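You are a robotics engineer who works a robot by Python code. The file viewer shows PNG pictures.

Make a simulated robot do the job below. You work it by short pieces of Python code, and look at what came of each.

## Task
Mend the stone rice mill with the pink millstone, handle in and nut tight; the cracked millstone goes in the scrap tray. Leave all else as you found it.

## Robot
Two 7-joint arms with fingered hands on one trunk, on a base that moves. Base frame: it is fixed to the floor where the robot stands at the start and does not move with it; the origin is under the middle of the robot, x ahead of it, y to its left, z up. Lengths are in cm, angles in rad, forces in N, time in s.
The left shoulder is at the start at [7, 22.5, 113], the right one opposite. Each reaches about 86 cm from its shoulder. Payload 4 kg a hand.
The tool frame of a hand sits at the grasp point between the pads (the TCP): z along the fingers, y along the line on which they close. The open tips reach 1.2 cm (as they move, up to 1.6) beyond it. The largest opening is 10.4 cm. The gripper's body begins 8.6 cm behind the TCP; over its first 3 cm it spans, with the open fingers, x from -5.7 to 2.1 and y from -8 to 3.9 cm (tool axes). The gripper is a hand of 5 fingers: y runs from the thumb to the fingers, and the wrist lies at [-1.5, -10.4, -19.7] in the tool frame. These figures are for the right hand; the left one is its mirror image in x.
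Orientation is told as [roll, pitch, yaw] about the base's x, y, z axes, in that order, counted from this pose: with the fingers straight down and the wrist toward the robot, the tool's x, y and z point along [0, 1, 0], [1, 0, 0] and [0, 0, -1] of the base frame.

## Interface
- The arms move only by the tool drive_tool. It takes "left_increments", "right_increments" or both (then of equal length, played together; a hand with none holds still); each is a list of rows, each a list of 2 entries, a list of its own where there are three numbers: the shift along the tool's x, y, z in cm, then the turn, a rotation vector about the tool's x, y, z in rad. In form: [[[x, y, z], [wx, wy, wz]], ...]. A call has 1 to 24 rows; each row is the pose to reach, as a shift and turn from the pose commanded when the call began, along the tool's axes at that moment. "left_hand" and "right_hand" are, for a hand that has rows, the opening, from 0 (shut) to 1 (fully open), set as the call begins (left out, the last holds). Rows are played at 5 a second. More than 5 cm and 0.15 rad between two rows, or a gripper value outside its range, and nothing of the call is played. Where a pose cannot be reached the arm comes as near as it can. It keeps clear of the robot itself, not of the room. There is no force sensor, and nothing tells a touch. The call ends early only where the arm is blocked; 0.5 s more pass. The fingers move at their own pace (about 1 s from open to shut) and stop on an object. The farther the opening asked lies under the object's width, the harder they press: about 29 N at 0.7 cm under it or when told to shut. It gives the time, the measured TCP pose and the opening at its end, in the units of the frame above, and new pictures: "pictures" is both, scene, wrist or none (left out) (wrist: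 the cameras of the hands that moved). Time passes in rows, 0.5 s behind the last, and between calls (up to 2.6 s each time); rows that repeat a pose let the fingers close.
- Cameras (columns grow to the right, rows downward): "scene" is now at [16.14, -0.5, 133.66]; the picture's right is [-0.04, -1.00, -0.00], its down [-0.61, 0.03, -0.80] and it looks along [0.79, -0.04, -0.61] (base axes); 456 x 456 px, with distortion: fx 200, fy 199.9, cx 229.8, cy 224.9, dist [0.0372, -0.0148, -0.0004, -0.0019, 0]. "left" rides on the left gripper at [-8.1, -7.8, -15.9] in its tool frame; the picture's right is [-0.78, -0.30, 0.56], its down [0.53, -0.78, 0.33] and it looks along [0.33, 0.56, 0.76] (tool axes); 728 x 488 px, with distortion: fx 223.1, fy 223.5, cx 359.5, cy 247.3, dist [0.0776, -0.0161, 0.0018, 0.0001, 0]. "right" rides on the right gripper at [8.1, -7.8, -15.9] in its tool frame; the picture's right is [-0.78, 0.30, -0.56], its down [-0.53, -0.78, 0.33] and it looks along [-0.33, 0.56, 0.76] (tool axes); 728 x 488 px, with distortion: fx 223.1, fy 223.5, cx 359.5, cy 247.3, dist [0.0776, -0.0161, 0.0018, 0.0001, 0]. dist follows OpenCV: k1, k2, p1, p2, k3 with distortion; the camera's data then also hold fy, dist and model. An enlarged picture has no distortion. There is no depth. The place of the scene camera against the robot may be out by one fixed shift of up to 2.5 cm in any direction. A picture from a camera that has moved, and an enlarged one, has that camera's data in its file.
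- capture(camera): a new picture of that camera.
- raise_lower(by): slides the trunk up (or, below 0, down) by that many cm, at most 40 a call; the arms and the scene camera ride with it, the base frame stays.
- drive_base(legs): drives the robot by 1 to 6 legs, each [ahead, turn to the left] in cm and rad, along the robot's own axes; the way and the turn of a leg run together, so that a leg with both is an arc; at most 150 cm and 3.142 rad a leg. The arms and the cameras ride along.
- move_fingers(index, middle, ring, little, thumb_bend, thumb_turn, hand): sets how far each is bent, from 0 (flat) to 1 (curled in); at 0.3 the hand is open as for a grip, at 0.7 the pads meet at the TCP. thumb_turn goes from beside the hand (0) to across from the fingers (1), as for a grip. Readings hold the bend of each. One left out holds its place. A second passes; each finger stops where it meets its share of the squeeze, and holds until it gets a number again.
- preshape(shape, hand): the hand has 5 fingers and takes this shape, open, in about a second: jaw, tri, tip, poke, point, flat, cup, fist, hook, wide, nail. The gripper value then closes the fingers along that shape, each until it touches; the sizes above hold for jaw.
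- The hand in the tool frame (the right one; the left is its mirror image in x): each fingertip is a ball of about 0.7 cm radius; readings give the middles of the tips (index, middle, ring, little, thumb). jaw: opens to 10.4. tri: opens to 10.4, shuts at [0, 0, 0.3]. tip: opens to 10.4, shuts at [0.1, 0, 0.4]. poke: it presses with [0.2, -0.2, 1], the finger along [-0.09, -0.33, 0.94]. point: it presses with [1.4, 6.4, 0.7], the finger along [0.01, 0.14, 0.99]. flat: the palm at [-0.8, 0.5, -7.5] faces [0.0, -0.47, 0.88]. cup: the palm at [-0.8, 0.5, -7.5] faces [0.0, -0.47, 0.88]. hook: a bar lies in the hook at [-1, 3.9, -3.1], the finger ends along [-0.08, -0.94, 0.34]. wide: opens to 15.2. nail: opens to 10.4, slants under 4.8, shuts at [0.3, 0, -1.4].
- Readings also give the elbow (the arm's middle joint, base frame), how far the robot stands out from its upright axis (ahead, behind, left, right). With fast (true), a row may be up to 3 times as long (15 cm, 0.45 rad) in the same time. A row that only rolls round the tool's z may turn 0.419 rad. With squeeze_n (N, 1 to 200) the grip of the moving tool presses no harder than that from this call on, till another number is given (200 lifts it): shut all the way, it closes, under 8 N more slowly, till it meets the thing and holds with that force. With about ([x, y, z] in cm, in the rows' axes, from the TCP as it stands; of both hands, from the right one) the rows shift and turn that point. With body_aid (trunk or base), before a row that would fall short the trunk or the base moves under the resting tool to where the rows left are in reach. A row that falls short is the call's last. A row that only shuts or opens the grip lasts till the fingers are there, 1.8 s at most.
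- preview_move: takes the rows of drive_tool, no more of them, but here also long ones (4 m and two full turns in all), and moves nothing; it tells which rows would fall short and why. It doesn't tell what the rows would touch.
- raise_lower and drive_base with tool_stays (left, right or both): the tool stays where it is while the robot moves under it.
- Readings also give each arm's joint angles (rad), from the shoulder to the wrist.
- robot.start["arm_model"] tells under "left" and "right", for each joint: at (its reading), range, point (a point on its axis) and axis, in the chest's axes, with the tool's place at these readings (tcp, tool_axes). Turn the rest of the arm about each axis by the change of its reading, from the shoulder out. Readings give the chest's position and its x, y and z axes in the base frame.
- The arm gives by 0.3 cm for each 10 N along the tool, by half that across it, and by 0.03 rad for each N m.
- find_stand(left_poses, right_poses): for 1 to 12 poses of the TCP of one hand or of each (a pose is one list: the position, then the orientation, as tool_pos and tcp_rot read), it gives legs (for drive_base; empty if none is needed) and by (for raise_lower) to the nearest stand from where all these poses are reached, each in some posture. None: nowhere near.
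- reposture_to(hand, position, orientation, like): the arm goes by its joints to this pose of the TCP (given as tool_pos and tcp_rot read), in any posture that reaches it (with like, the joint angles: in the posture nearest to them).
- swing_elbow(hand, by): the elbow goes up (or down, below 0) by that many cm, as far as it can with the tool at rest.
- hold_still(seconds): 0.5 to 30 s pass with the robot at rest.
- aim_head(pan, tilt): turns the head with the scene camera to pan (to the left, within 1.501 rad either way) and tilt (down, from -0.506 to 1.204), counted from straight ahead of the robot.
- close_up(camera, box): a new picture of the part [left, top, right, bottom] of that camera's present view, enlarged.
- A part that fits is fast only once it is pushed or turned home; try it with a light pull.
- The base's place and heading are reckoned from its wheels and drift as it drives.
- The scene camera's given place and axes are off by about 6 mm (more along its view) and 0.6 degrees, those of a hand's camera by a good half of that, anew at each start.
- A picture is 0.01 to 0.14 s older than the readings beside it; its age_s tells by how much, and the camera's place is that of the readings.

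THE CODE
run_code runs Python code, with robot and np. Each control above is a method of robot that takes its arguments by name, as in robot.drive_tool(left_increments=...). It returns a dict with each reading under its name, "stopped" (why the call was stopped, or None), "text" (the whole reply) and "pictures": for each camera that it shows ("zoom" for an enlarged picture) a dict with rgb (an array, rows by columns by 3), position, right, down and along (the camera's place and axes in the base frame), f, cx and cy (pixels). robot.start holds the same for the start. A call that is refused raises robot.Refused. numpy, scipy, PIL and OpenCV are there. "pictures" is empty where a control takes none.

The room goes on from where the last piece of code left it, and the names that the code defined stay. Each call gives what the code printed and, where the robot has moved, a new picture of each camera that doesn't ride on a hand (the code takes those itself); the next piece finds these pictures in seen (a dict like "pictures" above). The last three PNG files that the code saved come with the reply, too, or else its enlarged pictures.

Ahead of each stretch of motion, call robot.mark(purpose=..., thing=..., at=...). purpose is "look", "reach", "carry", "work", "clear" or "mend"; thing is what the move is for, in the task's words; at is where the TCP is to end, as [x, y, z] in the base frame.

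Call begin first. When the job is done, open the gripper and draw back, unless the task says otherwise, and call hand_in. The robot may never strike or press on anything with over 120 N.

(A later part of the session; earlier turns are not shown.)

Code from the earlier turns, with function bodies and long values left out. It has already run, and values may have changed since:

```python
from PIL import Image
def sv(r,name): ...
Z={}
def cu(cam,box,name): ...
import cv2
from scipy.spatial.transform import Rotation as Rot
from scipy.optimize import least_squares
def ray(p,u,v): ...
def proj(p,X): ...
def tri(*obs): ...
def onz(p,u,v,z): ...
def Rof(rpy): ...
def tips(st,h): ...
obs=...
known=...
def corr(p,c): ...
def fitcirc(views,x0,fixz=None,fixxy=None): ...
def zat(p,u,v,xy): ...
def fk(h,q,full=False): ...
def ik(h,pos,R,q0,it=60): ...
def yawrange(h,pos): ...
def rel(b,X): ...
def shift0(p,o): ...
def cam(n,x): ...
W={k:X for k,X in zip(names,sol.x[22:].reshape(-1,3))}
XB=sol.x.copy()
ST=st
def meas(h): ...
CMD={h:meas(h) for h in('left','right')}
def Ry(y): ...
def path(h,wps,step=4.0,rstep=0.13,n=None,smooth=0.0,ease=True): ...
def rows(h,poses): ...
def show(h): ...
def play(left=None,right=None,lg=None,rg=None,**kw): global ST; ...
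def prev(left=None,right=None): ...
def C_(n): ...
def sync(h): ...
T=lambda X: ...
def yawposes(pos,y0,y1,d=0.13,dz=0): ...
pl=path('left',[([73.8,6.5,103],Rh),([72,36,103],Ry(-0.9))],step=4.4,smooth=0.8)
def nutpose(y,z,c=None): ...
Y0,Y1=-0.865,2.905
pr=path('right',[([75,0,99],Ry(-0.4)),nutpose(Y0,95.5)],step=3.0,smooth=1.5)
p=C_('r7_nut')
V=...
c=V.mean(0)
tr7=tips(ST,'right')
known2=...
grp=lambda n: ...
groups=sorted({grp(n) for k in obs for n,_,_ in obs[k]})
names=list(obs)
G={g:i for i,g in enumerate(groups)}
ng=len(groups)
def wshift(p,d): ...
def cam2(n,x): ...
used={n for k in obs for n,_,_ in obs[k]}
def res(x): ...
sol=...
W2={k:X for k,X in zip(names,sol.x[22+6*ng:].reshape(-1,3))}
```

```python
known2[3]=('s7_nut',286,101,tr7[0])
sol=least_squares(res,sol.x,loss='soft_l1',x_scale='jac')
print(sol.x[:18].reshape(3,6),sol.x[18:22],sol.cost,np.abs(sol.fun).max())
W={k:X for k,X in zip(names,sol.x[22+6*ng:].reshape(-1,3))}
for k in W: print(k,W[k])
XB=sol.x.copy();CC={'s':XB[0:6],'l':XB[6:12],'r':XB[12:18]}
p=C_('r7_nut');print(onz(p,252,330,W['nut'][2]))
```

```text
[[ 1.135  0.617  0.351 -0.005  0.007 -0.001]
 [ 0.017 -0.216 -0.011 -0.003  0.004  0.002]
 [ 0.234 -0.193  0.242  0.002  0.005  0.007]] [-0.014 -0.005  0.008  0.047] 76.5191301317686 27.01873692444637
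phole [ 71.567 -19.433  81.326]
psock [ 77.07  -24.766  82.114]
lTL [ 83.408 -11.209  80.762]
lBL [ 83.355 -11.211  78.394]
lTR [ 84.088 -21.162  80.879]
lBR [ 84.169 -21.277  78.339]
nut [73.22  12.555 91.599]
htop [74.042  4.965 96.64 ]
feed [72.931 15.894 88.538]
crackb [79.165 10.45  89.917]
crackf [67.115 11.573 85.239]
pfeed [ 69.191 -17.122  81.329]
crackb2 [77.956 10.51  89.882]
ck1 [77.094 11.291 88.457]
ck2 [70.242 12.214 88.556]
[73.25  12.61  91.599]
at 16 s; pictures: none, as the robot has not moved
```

```python
NUT=np.array([73.23,12.58,91.6])
def nutpose(y,z,c=None):
    c=NUT if c is None else c
    return (np.array([c[0],c[1],z]),Ry(y))
# commanded pose estimate: average of tracked and measured
pm,Rm=meas('right');CMD['right']=((CMD['right'][0]+pm)/2,CMD['right'][1])
play(right=path('right',[nutpose(Y0,91.4)],step=1.8))
print(tips(ST,'right'))
cu('right',[290,200,440,350],'r8_nut')
cu('scene',[190,235,250,295],'s8_nut')
cu('left',[400,120,480,190],'l8_nut')
```

```text
t 16.9 rows 4 stopped None
right pos [73.1  12.67 91.42] rot [0.0, -0.002, -0.864] err [-0.13  0.09  0.02] [-0.002 -0.001  0.001] w 5.11 q [1.758, 0.014, -1.862, 1.478, 1.396, -1.822, 2.48] elbow [64.47, -10.45, 118.72]
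["right joints allow a turn about the tool's z of: [0.873, -4.887]"]
[[75.731 10.59  91.047]
 [74.435  9.443 91.077]
 [73.232  8.312 91.377]
 [72.241  7.193 92.587]
 [70.922 15.175 91.103]]
r8_nut (485, 728, 3) 732.6 346.3 154.5
s8_nut (456, 456, 3) 1522.7 302.0 -76.4
l8_nut (485, 728, 3) 1583.9 -194.2 882.8
at 17 s; pictures: scene, r8_nut.png, s8_nut.png, l8_nut.png
```

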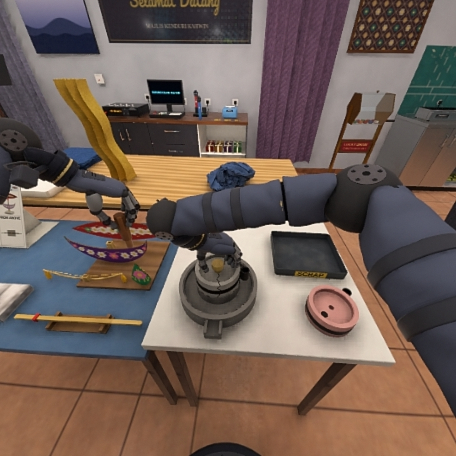

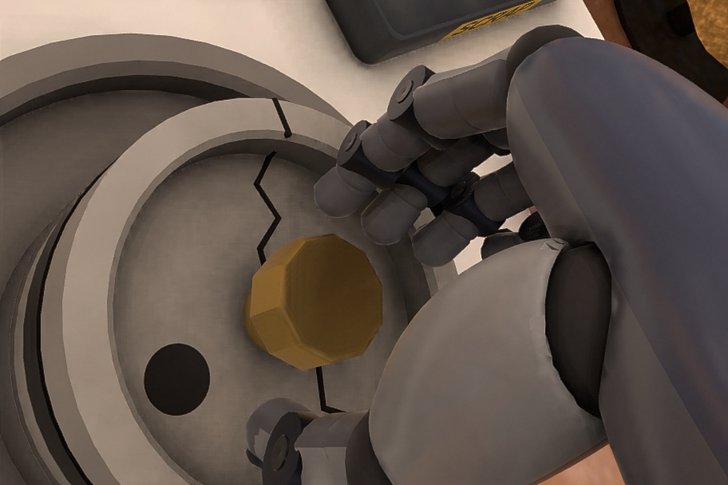

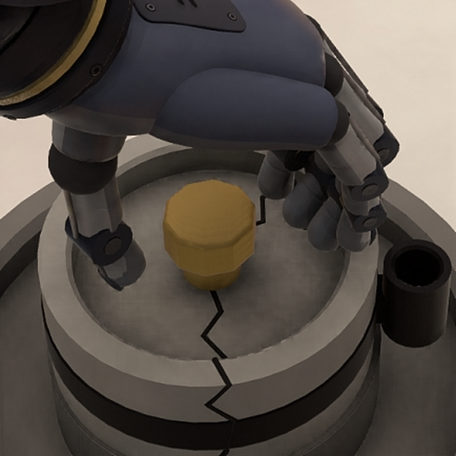

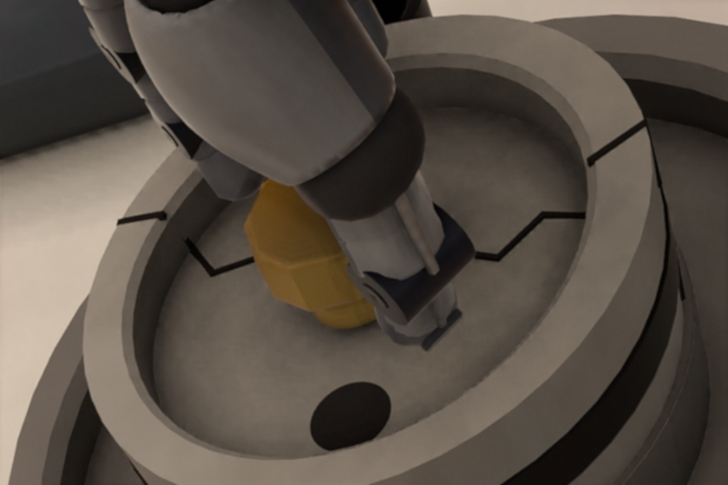

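```python
p,R=meas('right');T=lambda X:R.T@(X-p)
c=C_('r8_nut')
pts=[(335,234),(365,251),(382,284),(381,325),(361,354),(331,361),(303,345),(284,309),(285,268),(304,239)]
for z in (91.4,91.6,91.8):
    V=np.array([onz(c,u,v,z) for u,v in pts]);m=V.mean(0);print(z,m,T(m),np.mean(np.hypot(*(V-m)[:,:2].T)))
X,e=tri((c,333,297),(C_('s8_nut'),209,214));print(X,T(X),e)
X,e=tri((c,177,379),(C_('l8_nut'),351,417));print(X,e,W['feed'])
```

```text
91.4 [73.11  12.412 91.4  ] [-0.16   0.203  0.02 ] 1.6340644279110244
91.6 [73.125 12.552 91.6  ] [-0.058  0.106 -0.18 ] 1.6134593092598017
91.8 [73.139 12.692 91.8  ] [ 0.044  0.01  -0.38 ] 1.5928541906085778
[73.165 12.596 91.692] [ 0.001  0.098 -0.272] [0.07 0.07]
[72.831 16.07  88.873] [0.033 0.033] [72.931 15.894 88.538]
at 17 s; pictures: none, as the robot has not moved
```

```python
robot.mark(purpose='work',thing='nut',at=[73.2,12.6,91.4])
play(right=[CMD['right']],rg=0.0)
print(ST['right_fingertips'])
cu('right',[290,200,440,350],'r9_nut')
play(right=[nutpose(Y0+d,91.4) for d in (0.12,0.3,0.5)])
print(ST['right_fingertips'])
cu('right',[290,200,440,350],'r10_nut')
cu('scene',[170,235,270,335],'s10_nut')
```

```text
t 18.8 rows 1 stopped None
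right pos [73.05 12.71 91.43] rot [0.002, -0.004, -0.864] err [-0.18  0.13  0.03] [-0.002 -0.004  0.001] w 2.4 q [1.758, 0.012, -1.862, 1.478, 1.396, -1.824, 2.482] elbow [64.2, -10.5, 118.82]
["right joints allow a turn about the tool's z of: [0.873, -4.887]"]
[[0.61, 2.22, 0.36], [-1.1, 1.99, 0.36], [-2.69, 1.54, 0.01], [-4.32, 1.63, -1.17], [0.09, -1.85, 0.2]]
r9_nut (485, 728, 3) 732.6 346.3 154.5
t 19.9 rows 3 stopped None
right pos [73.   12.45 91.45] rot [-0.007, 0.002, -0.372] err [-0.23 -0.13  0.05] [-0.006  0.004 -0.007] w 2.28 q [1.806, 0.14, -1.89, 1.714, 1.22, -1.613, 2.155] elbow [64.85, -14.33, 120.19]
["right joints allow a turn about the tool's z of: [1.396, -4.363]"]
[[0.61, 2.22, 0.36], [-1.16, 1.76, 0.42], [-2.7, 1.39, 0.01], [-4.32, 1.63, -1.17], [0.62, -1.76, 0.13]]
r10_nut (485, 728, 3) 732.6 346.3 154.5
s10_nut (456, 456, 3) 915.1 272.1 -44.8
at 20 s; pictures: scene, r9_nut.png, r10_nut.png, s10_nut.png
```

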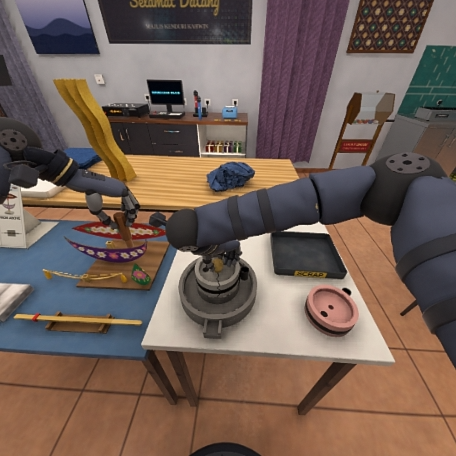

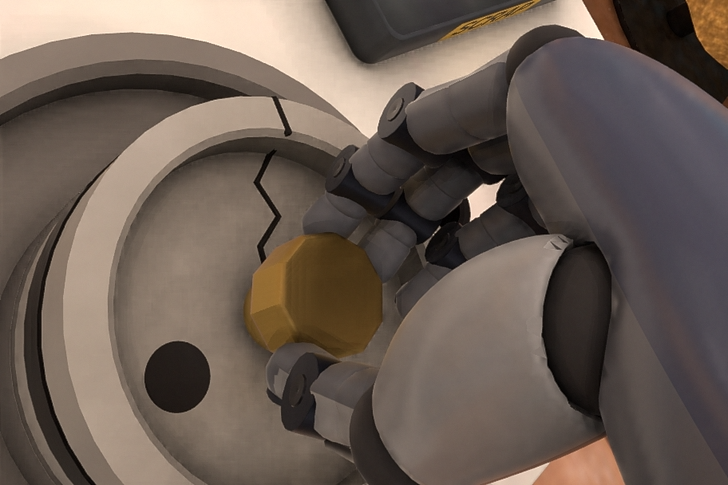

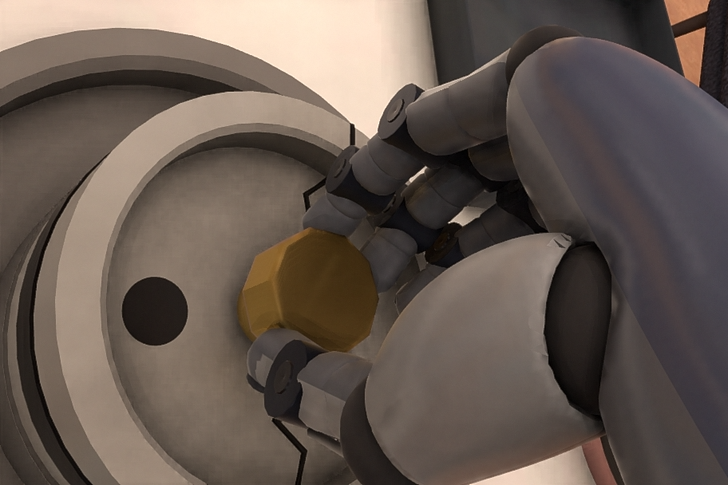

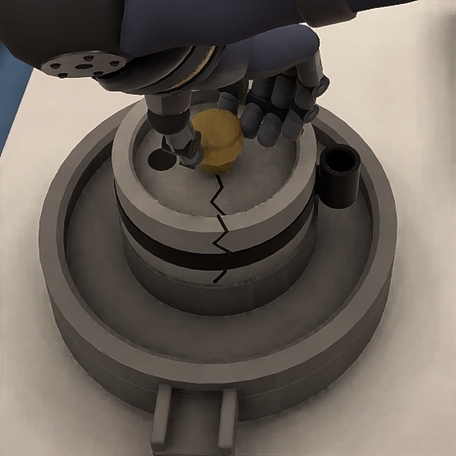

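```python
cu('right',[312,240,368,290],'r10z')
def nutang(c,pts,z=91.65):
    V=np.array([onz(c,u,v,z) for u,v in pts])
    def f(x): return np.hypot(V[:,0]-x[0],V[:,1]-x[1])-1.61
    m=least_squares(f,V.mean(0)[:2]).x
    a=np.arctan2(V[:,1]-m[1],V[:,0]-m[0]);return m,np.degrees(a),np.degrees(np.angle(np.exp(10j*a).mean()))/10
print(nutang(C_('r8_nut'),pts))
print(nutang(C_('r10_nut'),[(309,228),(345,237),(370,262),(378,298),(369,331),(345,351),(277,295),(285,254)]))
```

```text
r10z (485, 728, 3) 2175.4 553.0 71.0
(array([73.141, 12.549]), array([ -28.711,  -65.016, -100.995, -142.033, -179.786,  147.02 ,  116.417,   80.762,   42.855,    6.772]), np.float64(5.828320651818441))
(array([73.105, 12.516]), array([  22.02 ,  -19.21 ,  -55.801,  -92.023, -127.79 , -162.863,  102.225,   61.019]), np.float64(-16.83347495591621))
at 20 s; pictures: r10z.png
```

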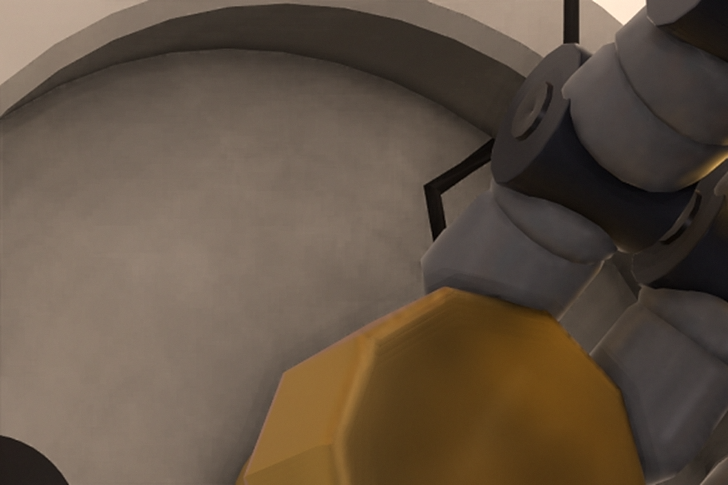

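```python
def stroke(y0,y1,z0,z1,d=0.28):
    n=int(np.ceil(abs(y1-y0)/d))+1;w=np.ones(n);w[0]=0.55;w[-1]=0.45;u=np.cumsum(w)/w.sum()
    return [nutpose(y0+(y1-y0)*t,z0+(z1-z0)*t) for t in u]
try:
    play(right=stroke(Y0+0.5,Y1,91.4,91.55))
except robot.Refused as e: print('REF',e)
print(ST['right_fingertips'])
cu('right',[290,200,440,350],'r11_nut')
cu('scene',[190,235,250,295],'s11_nut')
cu('left',[400,120,480,190],'l11_nut')
```

```text
t 23.0 rows 13 stopped None
right pos [73.21 12.69 91.61] rot [-0.004, -0.006, 2.897] err [-0.02  0.11  0.06] [ 0.005  0.005 -0.008] w 2.16 q [1.555, 0.115, -1.604, 0.916, 2.203, -1.73, -1.854] elbow [65.5, -13.73, 112.29]
["right joints allow a turn about the tool's z of: [4.712, -1.222]"]
[[0.63, 1.95, 0.39], [-1.14, 1.7, 0.37], [-2.7, 1.39, 0.01], [-4.32, 1.63, -1.17], [0.21, -2.06, 0.17]]
r11_nut (485, 728, 3) 732.6 346.3 154.5
s11_nut (456, 456, 3) 1522.7 302.0 -76.4
l11_nut (485, 728, 3) 1583.9 -194.2 882.8
at 23 s; pictures: scene, r11_nut.png, s11_nut.png, l11_nut.png
```

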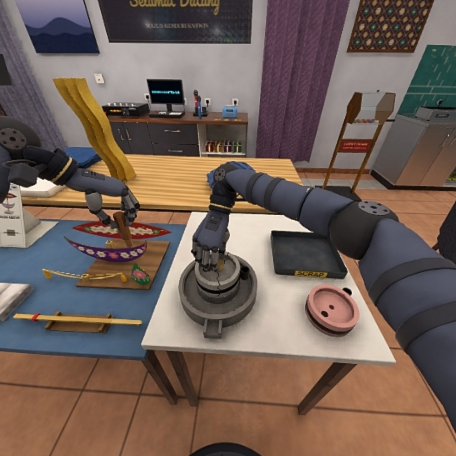

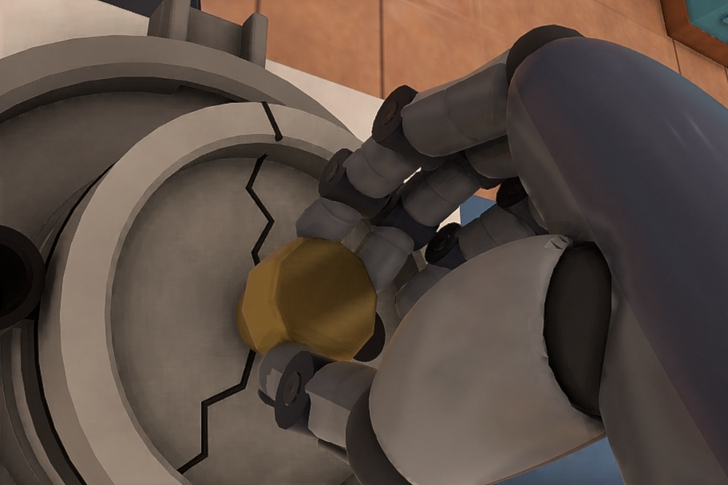

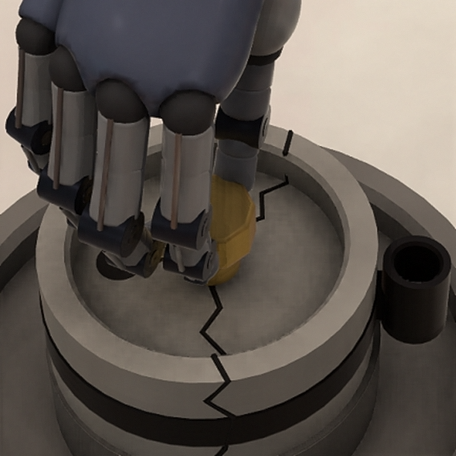

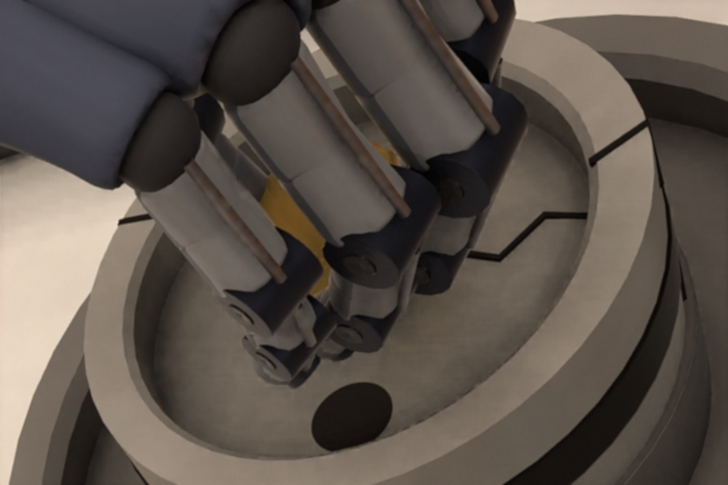

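```python
m,a,ph=nutang(C_('r11_nut'),[(305,237),(341,245),(366,270),(377,303),(372,337),(352,360),(277,305),(282,263)],91.85);print(m,a,ph)
def flatyaw(ph,near):
    y=np.radians(ph+18);s=np.radians(36);return y+s*np.round((near-y)/s)
Ya=flatyaw(ph,-0.8);print(Ya)
play(right=[CMD['right']]+stroke(Y1,Ya,91.55,91.6,d=0.38),rg=0.5)
cu('right',[290,200,440,350],'r12_nut')
cu('scene',[190,235,250,295],'s12_nut')
cu('left',[400,120,480,190],'l12_nut')
```

```text
[73.366 12.59 ] [-148.605  171.449  134.591  100.352   66.154   33.638  -71.424 -112.189] -5.324239474422454
-1.0354033050702622
t 27.3 rows 13 stopped None
right pos [73.12 12.59 91.69] rot [0.005, 0.002, -1.035] err [-0.11  0.01  0.09] [ 0.004 -0.003  0.   ] w 5.11 q [1.759, -0.021, -1.855, 1.388, 1.477, -1.878, 2.583] elbow [64.05, -9.27, 118.79]
["right joints allow a turn about the tool's z of: [0.698, -5.061]"]
r12_nut (485, 728, 3) 732.6 346.3 154.5
s12_nut (456, 456, 3) 1522.7 302.0 -76.4
l12_nut (485, 728, 3) 1583.9 -194.2 882.8
at 27 s; pictures: scene, r12_nut.png, s12_nut.png, l12_nut.png
```

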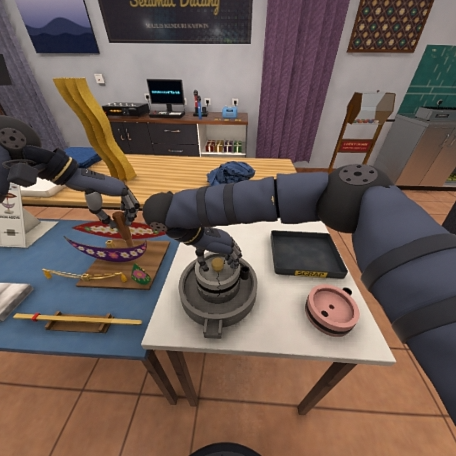

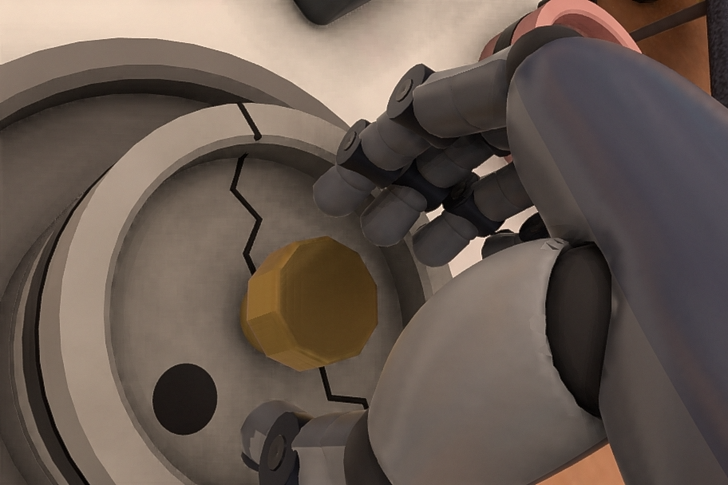

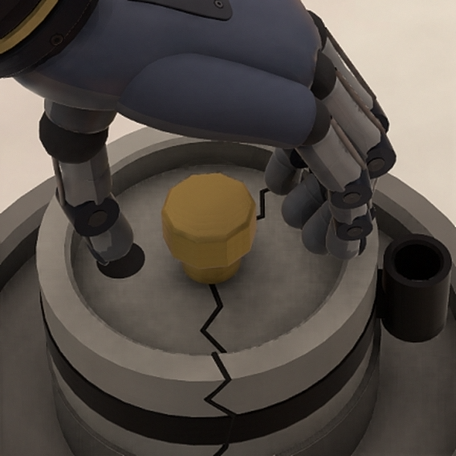

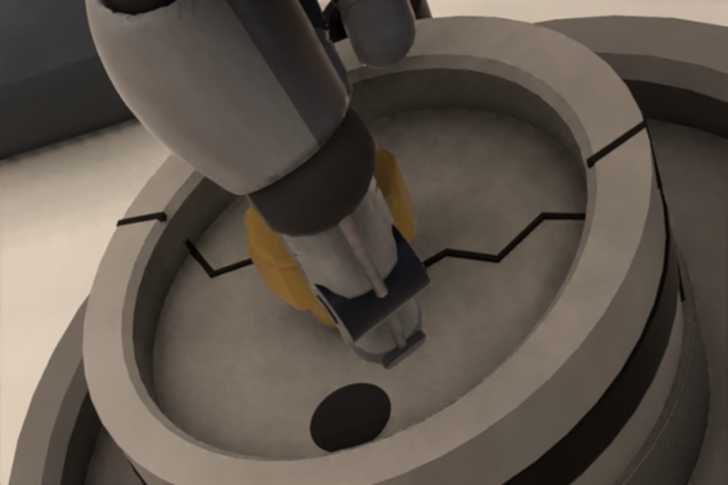

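```python
play(right=[nutpose(Ya,91.5)],rg=0.0)
print(ST['right_fingertips'])
cu('right',[290,200,440,350],'r13_nut')
play(right=stroke(Ya,Y1,91.5,91.75)+[nutpose(Y1,92.1)])
print(ST['right_fingertips'])
cu('right',[290,200,440,350],'r14_nut')
cu('scene',[190,235,250,295],'s14_nut')
```

```text
t 29.1 rows 1 stopped None
right pos [73.18 12.7  91.57] rot [0.004, 0.002, -1.029] err [-0.05  0.12  0.07] [ 0.004 -0.002  0.006] w 2.36 q [1.758, -0.023, -1.857, 1.388, 1.475, -1.874, 2.58] elbow [64.13, -9.26, 118.52]
["right joints allow a turn about the tool's z of: [0.698, -5.061]"]
[[0.63, 2.17, 0.39], [-1.08, 1.97, 0.4], [-2.68, 1.57, 0.11], [-4.3, 1.61, -1.17], [0.01, -1.98, 0.28]]
r13_nut (485, 728, 3) 732.6 346.3 154.5
t 32.7 rows 17 stopped None
right pos [73.32 12.5  91.86] rot [-0.008, -0.004, 2.898] err [ 0.09 -0.08 -0.24] [ 0.009  0.002 -0.007] w 2.0 q [1.539, 0.122, -1.567, 0.925, 2.168, -1.74, -1.843] elbow [65.6, -13.59, 112.22]
["right joints allow a turn about the tool's z of: [4.712, -1.222]"]
[[0.72, 2.13, 0.34], [-1.18, 1.89, 0.46], [-2.72, 1.26, 0.09], [-4.37, 1.49, -1.16], [0.06, -1.96, 0.32]]
r14_nut (485, 728, 3) 732.6 346.3 154.5
s14_nut (456, 456, 3) 1522.7 302.0 -76.4
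at 33 s; pictures: scene, r13_nut.png, r14_nut.png, s14_nut.png
```

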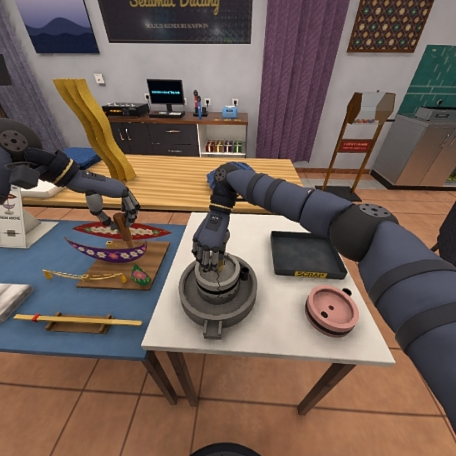

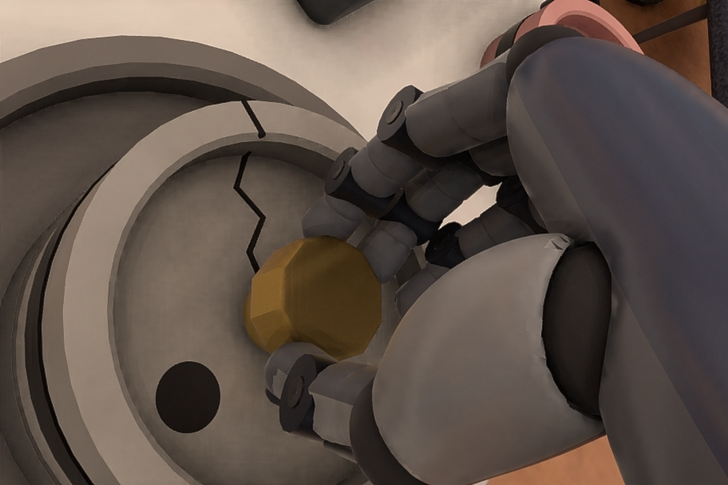

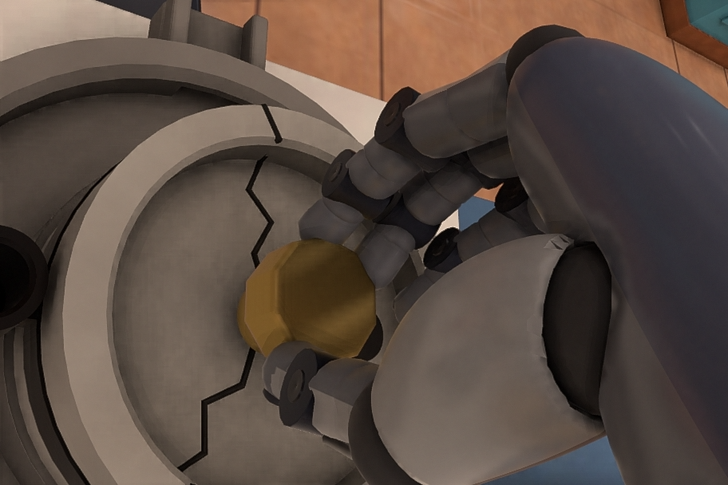

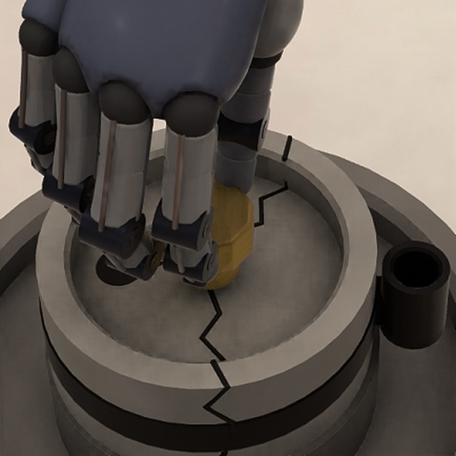

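```python
Yb=Y1-np.radians(216)
play(right=[nutpose(Y1,91.8)]+stroke(Y1,Yb,91.8,91.7,d=0.38),rg=0.5)
cu('right',[290,200,440,350],'r15_nut')
cu('scene',[190,235,250,295],'s15_nut')
cu('left',[400,120,480,190],'l15_nut')
```

```text
t 35.8 rows 12 stopped None
right pos [73.13 12.75 91.8 ] rot [0.007, -0.004, -0.866] err [-0.1   0.17  0.1 ] [ 0.001 -0.008 -0.001] w 5.2 q [1.824, -0.005, -1.927, 1.482, 1.47, -1.765, 2.492] elbow [63.99, -10.13, 120.6]
["right joints allow a turn about the tool's z of: [0.873, -4.887]"]
r15_nut (485, 728, 3) 732.6 346.3 154.5
s15_nut (456, 456, 3) 1522.7 302.0 -76.4
l15_nut (485, 728, 3) 1583.9 -194.2 882.8
at 36 s; pictures: scene, r15_nut.png, s15_nut.png, l15_nut.png
```

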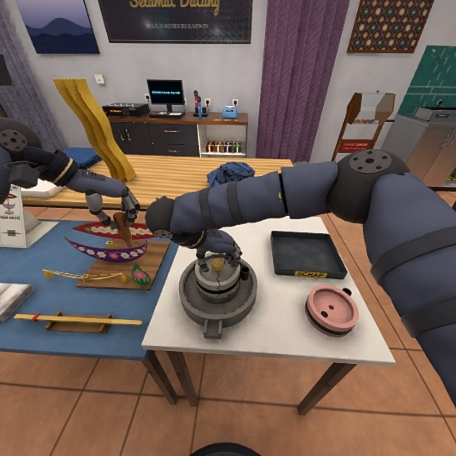

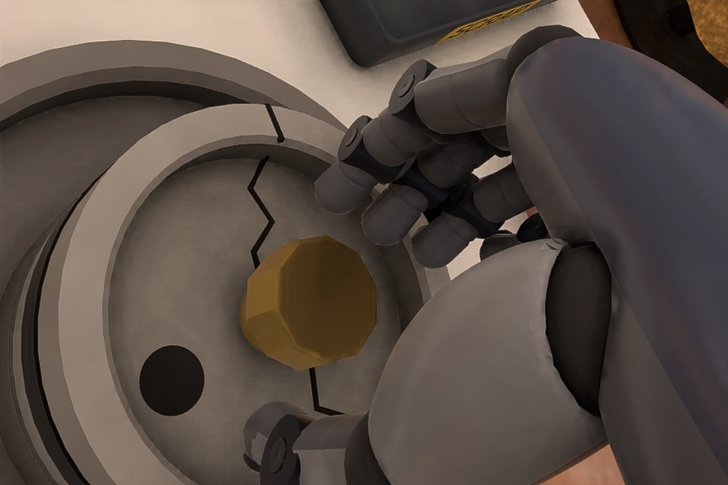

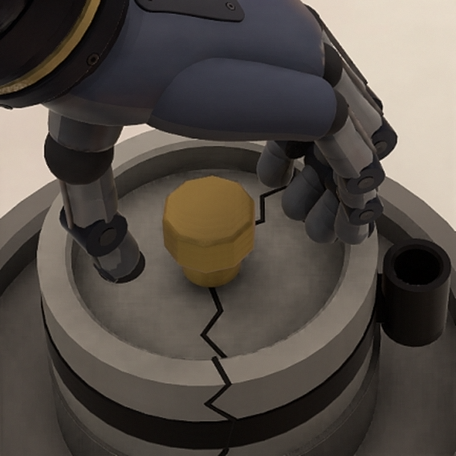

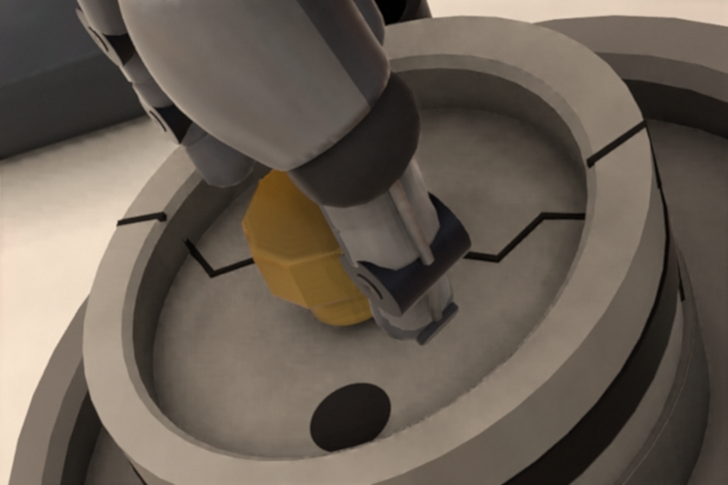

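```python
def goldmask(im):
    hsv=cv2.cvtColor(im,cv2.COLOR_RGB2HSV);m=((hsv[...,0]>12)&(hsv[...,0]<28)&(hsv[...,1]>130)&(hsv[...,2]>50)).astype(np.uint8)
    n,l,s,c=cv2.connectedComponentsWithStats(m);k=1+np.argmax(s[1:,4]);return l==k
for n in ['s7_nut','s8_nut','s12_nut','s15_nut']:
    im=Z[n]['rgb'];m=goldmask(im);ys,xs=np.nonzero(m)
    g=im.astype(float).mean(2);sub=g[310:350,190:235];w=np.clip(np.median(sub)-sub-15,0,None)
    tpl=cv2.matchTemplate(im[330:440,170:270],Z['s7_nut']['rgb'][345:425,185:255],cv2.TM_CCOEFF_NORMED);loc=cv2.minMaxLoc(tpl)[3]
    print(n,xs.mean(),ys.mean(),ys.min(),ys.max(),m.sum(),'shift',np.array(loc)-15)
Image.fromarray(np.hstack([Z[n]['rgb'][150:350,220:440] for n in ['l7_nut','l8_nut','l12_nut','l15_nut']])).resize((1760,400)).save('cmp.png')
```

```text
s7_nut 208.91682686146353 227.86748686402666 176 285 7803 shift [0 0]
s8_nut 209.32579770055548 232.22852344658313 181 289 7741 shift [0 4]
s12_nut 208.805989250064 225.40389045303303 174 283 7814 shift [ 0 -1]
s15_nut 208.89300358790365 228.90222962583292 177 286 7804 shift [0 4]
at 36 s; pictures: cmp.png
```

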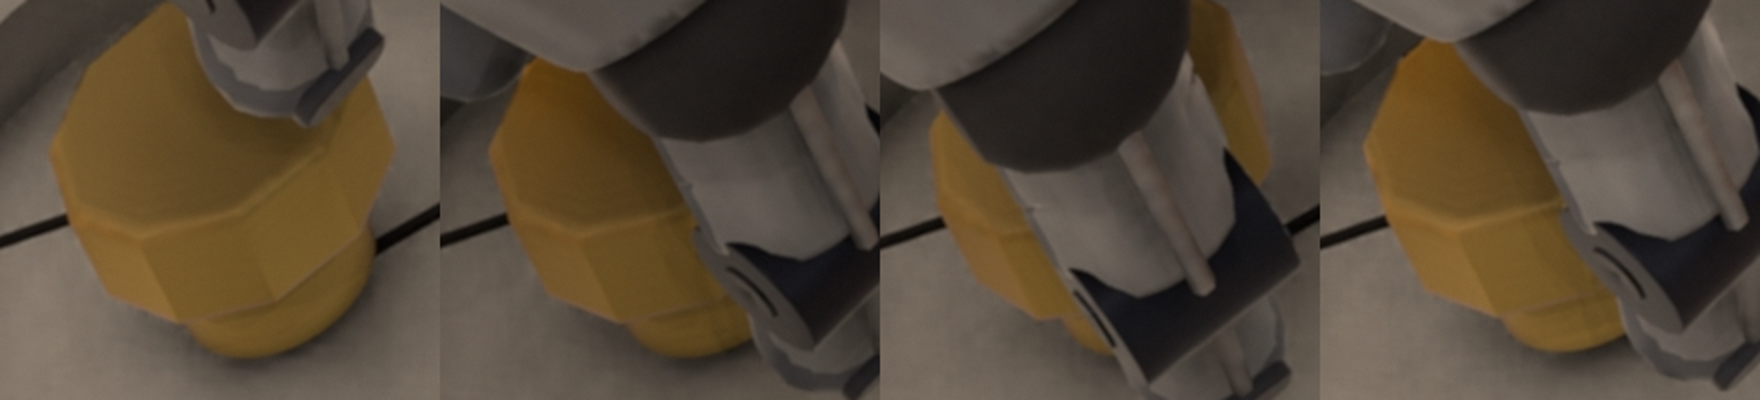

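```python
play(right=[nutpose(Yb,91.6)],rg=0.0)
print(ST['right_fingertips'])
play(right=stroke(Yb,Y1,91.6,91.8,d=0.33)+[nutpose(Y1,92.2)])
print(ST['right_fingertips'])
cu('right',[290,200,440,350],'r16_nut')
cu('scene',[190,235,250,295],'s16_nut')
```

```text
t 37.7 rows 1 stopped None
right pos [72.99 12.66 91.93] rot [0.003, -0.003, -0.863] err [-0.24  0.08  0.33] [-0.    -0.004  0.002] w 2.55 q [1.824, -0.002, -1.929, 1.484, 1.468, -1.763, 2.487] elbow [64.15, -10.33, 120.77]
["right joints allow a turn about the tool's z of: [0.873, -4.887]"]
[[0.73, 2.09, 0.38], [-1.1, 1.9, 0.4], [-2.66, 1.56, 0.07], [-4.26, 1.7, -1.15], [0.12, -2.0, 0.14]]
t 41.1 rows 14 stopped None
right pos [73.28 12.52 91.87] rot [-0.002, -0.003, 2.902] err [ 0.05 -0.06 -0.33] [ 0.003  0.002 -0.003] w 2.23 q [1.546, 0.115, -1.571, 0.916, 2.173, -1.749, -1.843] elbow [65.38, -13.55, 112.31]
["right joints allow a turn about the tool's z of: [4.712, -1.222]"]
[[0.51, 2.04, 0.41], [-1.2, 1.8, 0.43], [-2.68, 1.42, -0.04], [-4.26, 1.7, -1.15], [0.1, -1.98, 0.16]]
r16_nut (485, 728, 3) 732.6 346.3 154.5
s16_nut (456, 456, 3) 1522.7 302.0 -76.4
at 41 s; pictures: scene, r16_nut.png, s16_nut.png
```

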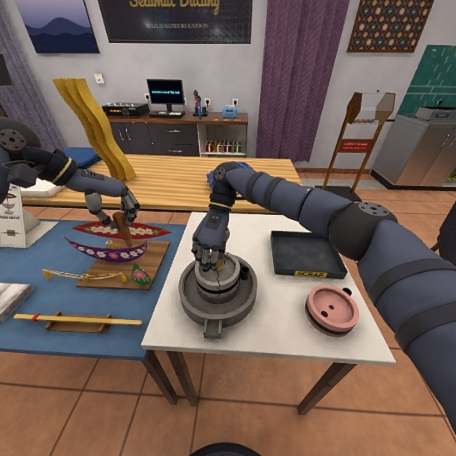

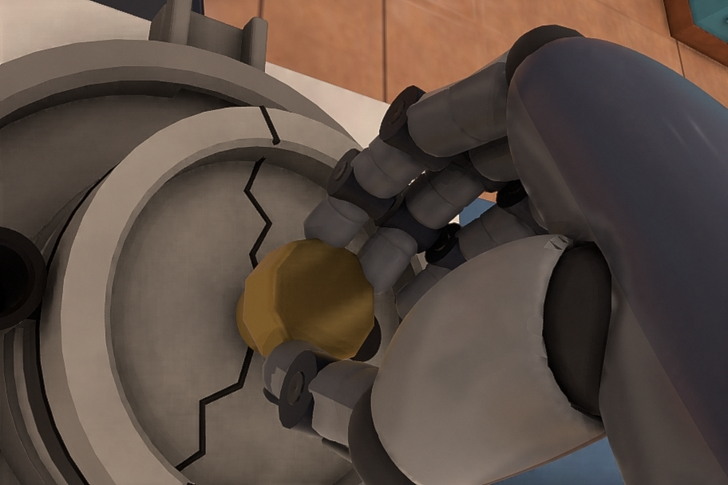

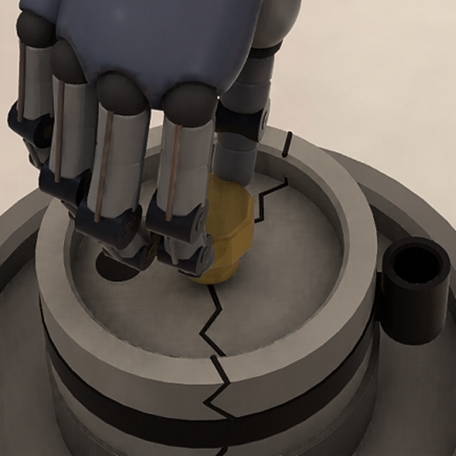

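```python
play(right=[nutpose(Y1,91.85)]+stroke(Y1,Yb,91.85,91.65,d=0.38),rg=0.5)
cu('right',[290,200,440,350],'r17_nut')
cu('scene',[190,235,250,295],'s17_nut')
def rise(n):
    im=Z[n]['rgb'];m=goldmask(im);ys,xs=np.nonzero(m)
    tpl=cv2.matchTemplate(im[330:440,170:270],Z['s7_nut']['rgb'][345:425,185:255],cv2.TM_CCOEFF_NORMED);loc=cv2.minMaxLoc(tpl)[3]
    print(n,'dx',xs.mean()-208.9-(loc[0]-15),'rise px',227.9+(loc[1]-15)-ys.mean(),'bottom',285+(loc[1]-15)-ys.max(),m.sum())
rise('s15_nut');rise('s17_nut')
```

```text
t 44.2 rows 12 stopped None
right pos [73.02 12.45 91.8 ] rot [0.003, 0.005, -0.867] err [-0.21 -0.13  0.15] [ 0.006  0.001 -0.002] w 5.24 q [1.812, 0.009, -1.902, 1.484, 1.457, -1.784, 2.482] elbow [63.91, -10.33, 120.14]
["right joints allow a turn about the tool's z of: [0.873, -4.887]"]
r17_nut (485, 728, 3) 732.6 346.3 154.5
s17_nut (456, 456, 3) 1522.7 302.0 -76.4
s15_nut dx -0.006996412096356153 rise px 2.9977703741670894 bottom 3 7804
s17_nut dx 0.18046269225879996 rise px 3.609673318927179 bottom 3 7867
at 44 s; pictures: scene, r17_nut.png, s17_nut.png
```

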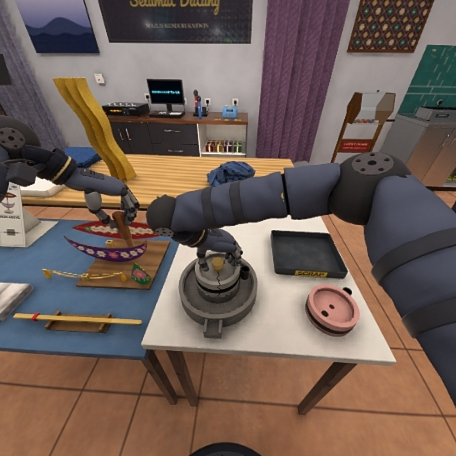

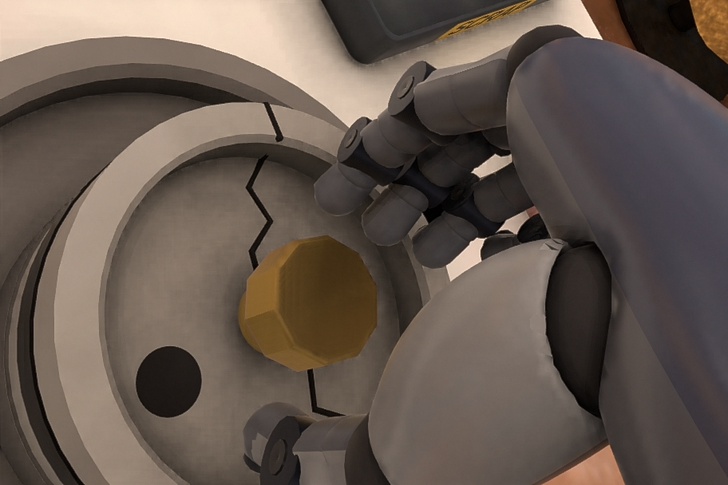

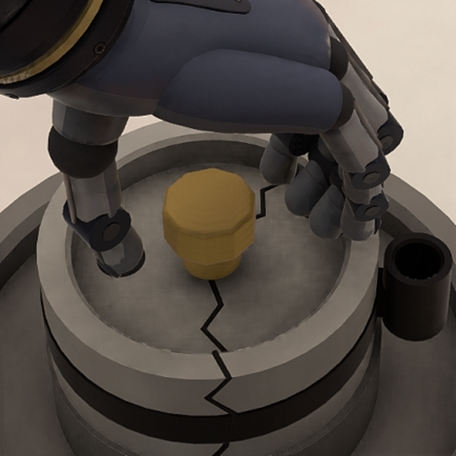

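```python
cu('left',[400,120,480,190],'l17_nut')
Image.fromarray(np.hstack([Z[n]['rgb'][150:350,220:440] for n in ['l8_nut','l15_nut','l17_nut']])).resize((1320,400)).save('cmp.png')
def darkblob(im,box):
    x0,y0,x1,y1=box;g=im[y0:y1,x0:x1].astype(float).mean(2);m=(g<np.percentile(g,90)*0.5).astype(np.uint8)
    n,l,s,c=cv2.connectedComponentsWithStats(m);k=1+np.argmax(s[1:,4]);return c[k]+[x0,y0]
for n in ['r8_nut','r15_nut','r17_nut']:
    m=goldmask(Z[n]['rgb']);ys,xs=np.nonzero(m);f=darkblob(Z[n]['rgb'],(130,335,220,425))
    X=onz(C_(n),*f,88.6);Y=onz(C_(n),xs.mean(),ys.mean(),91)
    print(n,xs.mean(),ys.mean(),m.sum(),f,Y-X)
for n in ['l8_nut','l15_nut','l17_nut']:
    m=goldmask(Z[n]['rgb']);ys,xs=np.nonzero(m);print(n,xs.min(),ys.max(),darkblob(Z[n]['rgb'],(300,370,400,460)))
```

```text
l17_nut (485, 728, 3) 1583.9 -194.2 882.8
r8_nut 314.5755719816966 302.1980288630764 14205 [176.473 379.137] [ 0.338 -3.225  2.4  ]
r15_nut 309.65035116935775 303.2658026210991 13811 [171.333 380.307] [ 0.319 -3.351  2.4  ]
r17_nut 309.40897190971486 303.8128493596547 14133 [168.115 381.425] [ 0.323 -3.363  2.4  ]
l8_nut 245 328 [350.22  415.799]
l15_nut 243 324 [350.065 416.807]
l17_nut 244 329 [352.43  422.201]
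at 44 s; pictures: l17_nut.png, cmp.png
```

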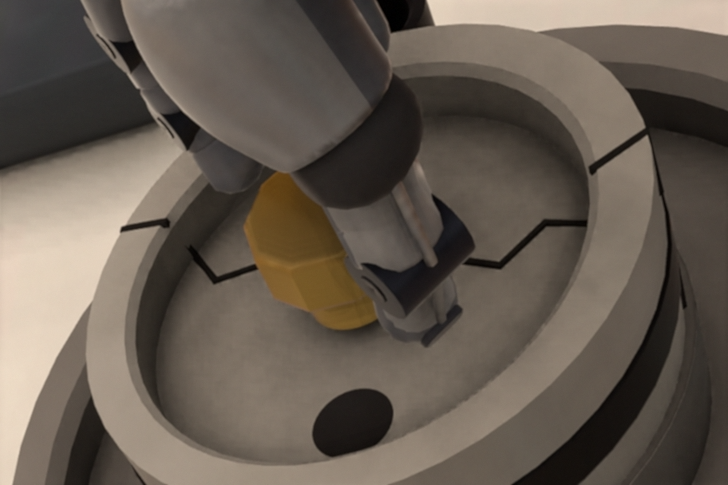

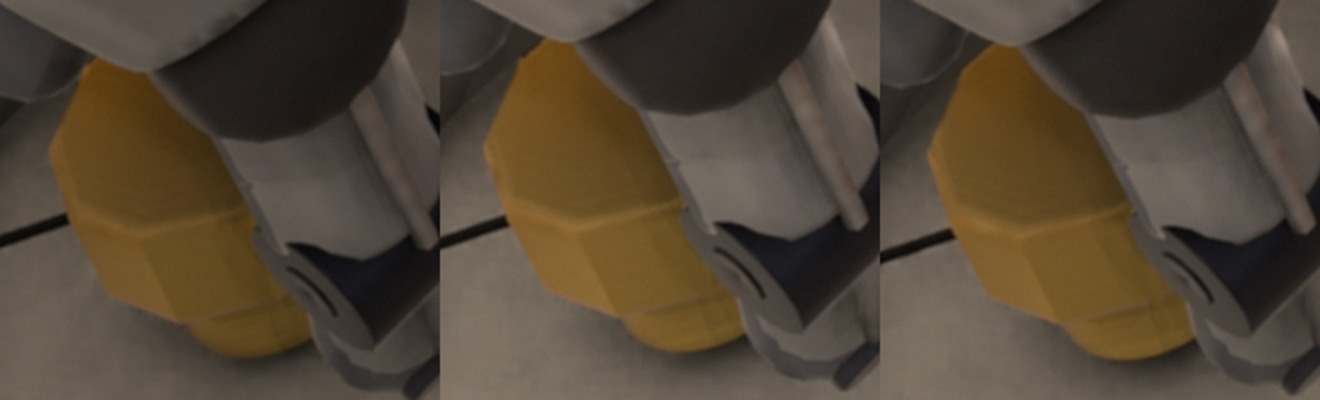

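```python
play(right=[nutpose(Yb,91.55)],rg=0.0)
print(ST['right_fingertips'])
cu('right',[290,200,440,350],'r18_nut')
play(right=stroke(Yb,Yb+1.26,91.55,92.4,d=0.28))
print(ST['right_fingertips'])
cu('right',[290,200,440,350],'r19_nut')
cu('scene',[190,235,250,295],'s19_nut')
```

```text
t 45.9 rows 1 stopped None
right pos [73.1  12.7  91.71] rot [0.001, 0.001, -0.863] err [-0.13  0.12  0.16] [ 0.001 -0.     0.002] w 2.7 q [1.81, 0.005, -1.902, 1.48, 1.454, -1.784, 2.48] elbow [63.91, -10.45, 119.98]
["right joints allow a turn about the tool's z of: [0.873, -4.887]"]
[[0.54, 2.05, 0.44], [-1.09, 1.95, 0.39], [-2.73, 1.55, 0.05], [-4.3, 1.88, -1.14], [0.09, -2.01, 0.34]]
r18_nut (485, 728, 3) 732.6 346.3 154.5
t 47.5 rows 6 stopped None
right pos [73.08 12.35 91.99] rot [-0.008, 0.0, 0.402] err [-0.15 -0.23 -0.41] [-0.007 -0.003  0.007] w 2.06 q [1.885, 0.367, -1.958, 1.909, 1.075, -1.112, 1.531] elbow [64.52, -22.38, 121.6]
["right joints allow a turn about the tool's z of: [2.094, -3.665]"]
[[0.75, 2.11, 0.38], [-1.07, 1.9, 0.38], [-2.69, 1.4, -0.03], [-4.29, 1.67, -1.15], [-0.02, -1.92, 0.32]]
r19_nut (485, 728, 3) 732.6 346.3 154.5
s19_nut (456, 456, 3) 1522.7 302.0 -76.4
at 48 s; pictures: scene, r18_nut.png, r19_nut.png, s19_nut.png
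```

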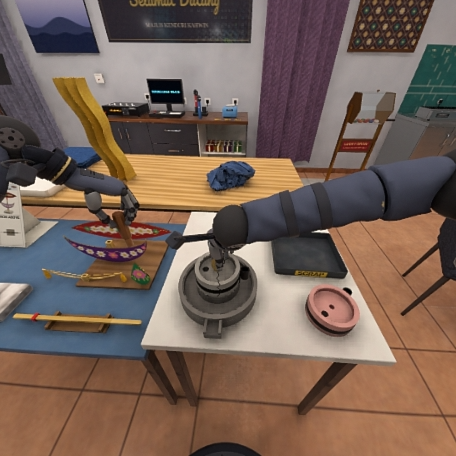

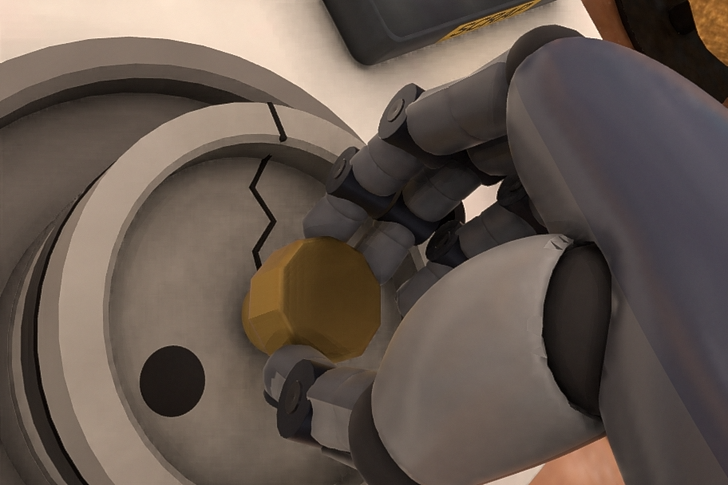

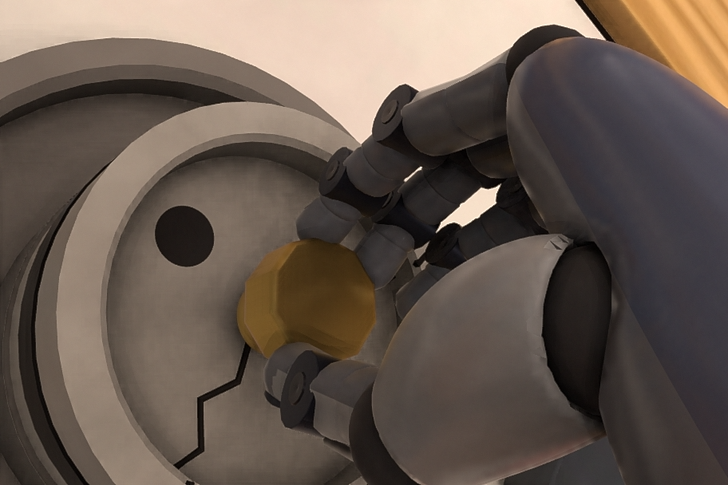

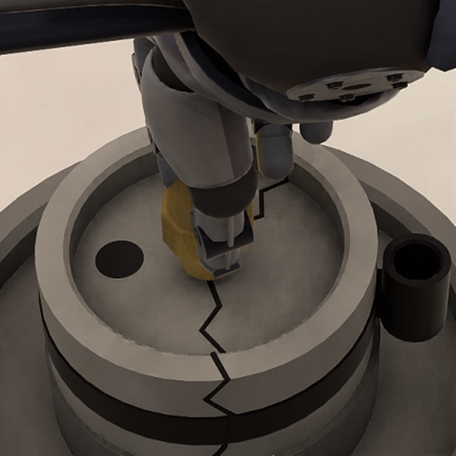

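```python
play(right=stroke(Yb+1.26,Y1,92.3,92.4,d=0.33))
print(ST['right_fingertips'])
cu('right',[290,200,440,350],'r20_nut')
cu('scene',[190,235,250,295],'s20_nut')
```

```text
t 49.9 rows 9 stopped None
right pos [73.28 12.54 92.17] rot [-0.008, 0.0, 2.899] err [ 0.05 -0.04 -0.23] [ 0.008 -0.002 -0.006] w 2.04 q [1.56, 0.124, -1.576, 0.932, 2.187, -1.742, -1.838] elbow [65.71, -13.92, 112.34]
["right joints allow a turn about the tool's z of: [4.887, -1.222]"]
[[0.53, 2.05, 0.37], [-1.05, 1.87, 0.41], [-2.69, 1.4, -0.03], [-4.29, 1.67, -1.15], [0.18, -1.93, 0.34]]
r20_nut (485, 728, 3) 732.6 346.3 154.5
s20_nut (456, 456, 3) 1522.7 302.0 -76.4
at 50 s; pictures: scene, r20_nut.png, s20_nut.png
```

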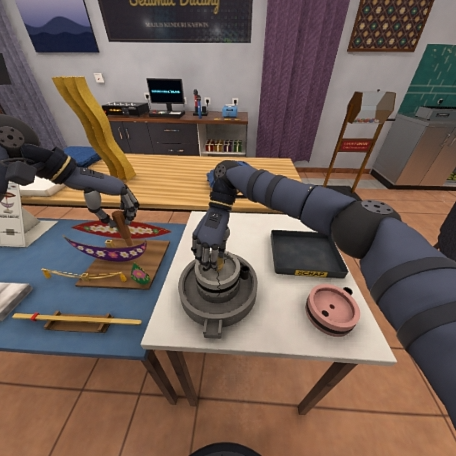

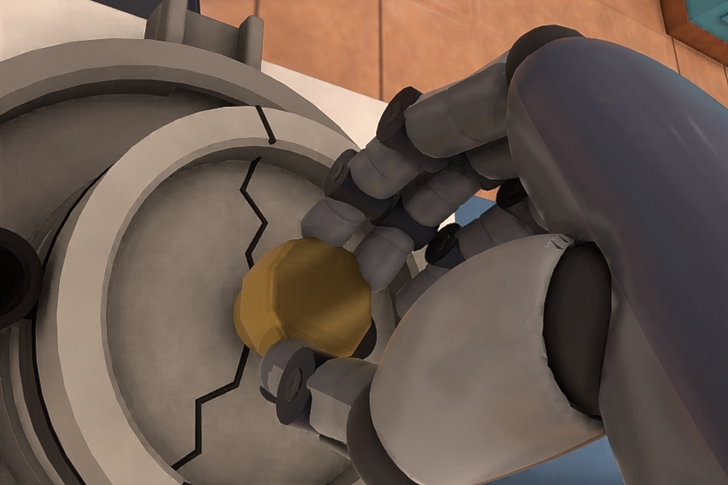

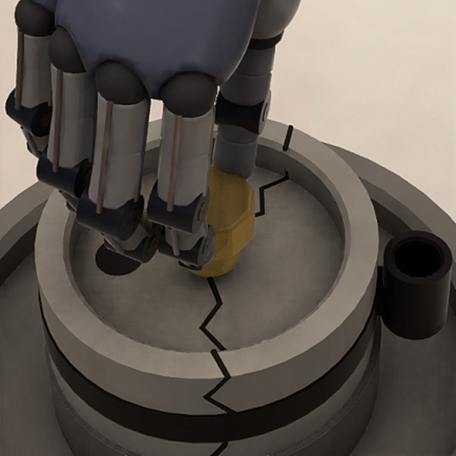

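```python
play(right=[nutpose(Y1,92.05)]+stroke(Y1,Yb,92.0,91.7,d=0.38),rg=0.5)
cu('scene',[190,235,250,295],'s21_nut');rise('s21_nut')
play(right=[nutpose(Yb,91.7)],rg=0.0)
print(ST['right_fingertips'])
ps=stroke(Yb,Y1,92.0,92.55,d=0.33)
play(right=ps)
print(ST['right_fingertips'])
cu('right',[290,200,440,350],'r22_nut')
cu('scene',[190,235,250,295],'s22_nut')
```

```text
t 53.0 rows 12 stopped None
right pos [73.17 12.64 91.93] rot [0.003, -0.003, -0.866] err [-0.06  0.06  0.23] [-0.    -0.004 -0.001] w 5.27 q [1.836, -0.009, -1.939, 1.475, 1.484, -1.752, 2.484] elbow [63.94, -9.72, 120.89]
["right joints allow a turn about the tool's z of: [0.873, -4.887]"]
s21_nut (456, 456, 3) 1522.7 302.0 -76.4
s21_nut dx -0.3395562356541859 rise px 5.239581739352218 bottom 5 7842
t 55.0 rows 1 stopped None
right pos [73.15 12.67 91.95] rot [0.002, -0.003, -0.862] err [-0.08  0.09  0.25] [-0.001 -0.003  0.003] w 2.08 q [1.836, -0.009, -1.939, 1.477, 1.484, -1.754, 2.482] elbow [63.94, -9.72, 120.89]
["right joints allow a turn about the tool's z of: [0.873, -4.887]"]
[[0.65, 2.07, 0.46], [-1.24, 1.89, 0.39], [-2.73, 1.28, 0.08], [-4.28, 1.52, -1.22], [0.03, -1.96, 0.26]]
Traceback (most recent call last):
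  File "code49", line 6, in <module>
    play(right=ps)
    ~~~~^^^^^^^^^^
  File "code18", line 36, in play
    ST=robot.drive_tool(**a,**kw)
Refused: row 1 steps farther than a row can; nothing moved
at 55 s; pictures: scene, s21_nut.png
```

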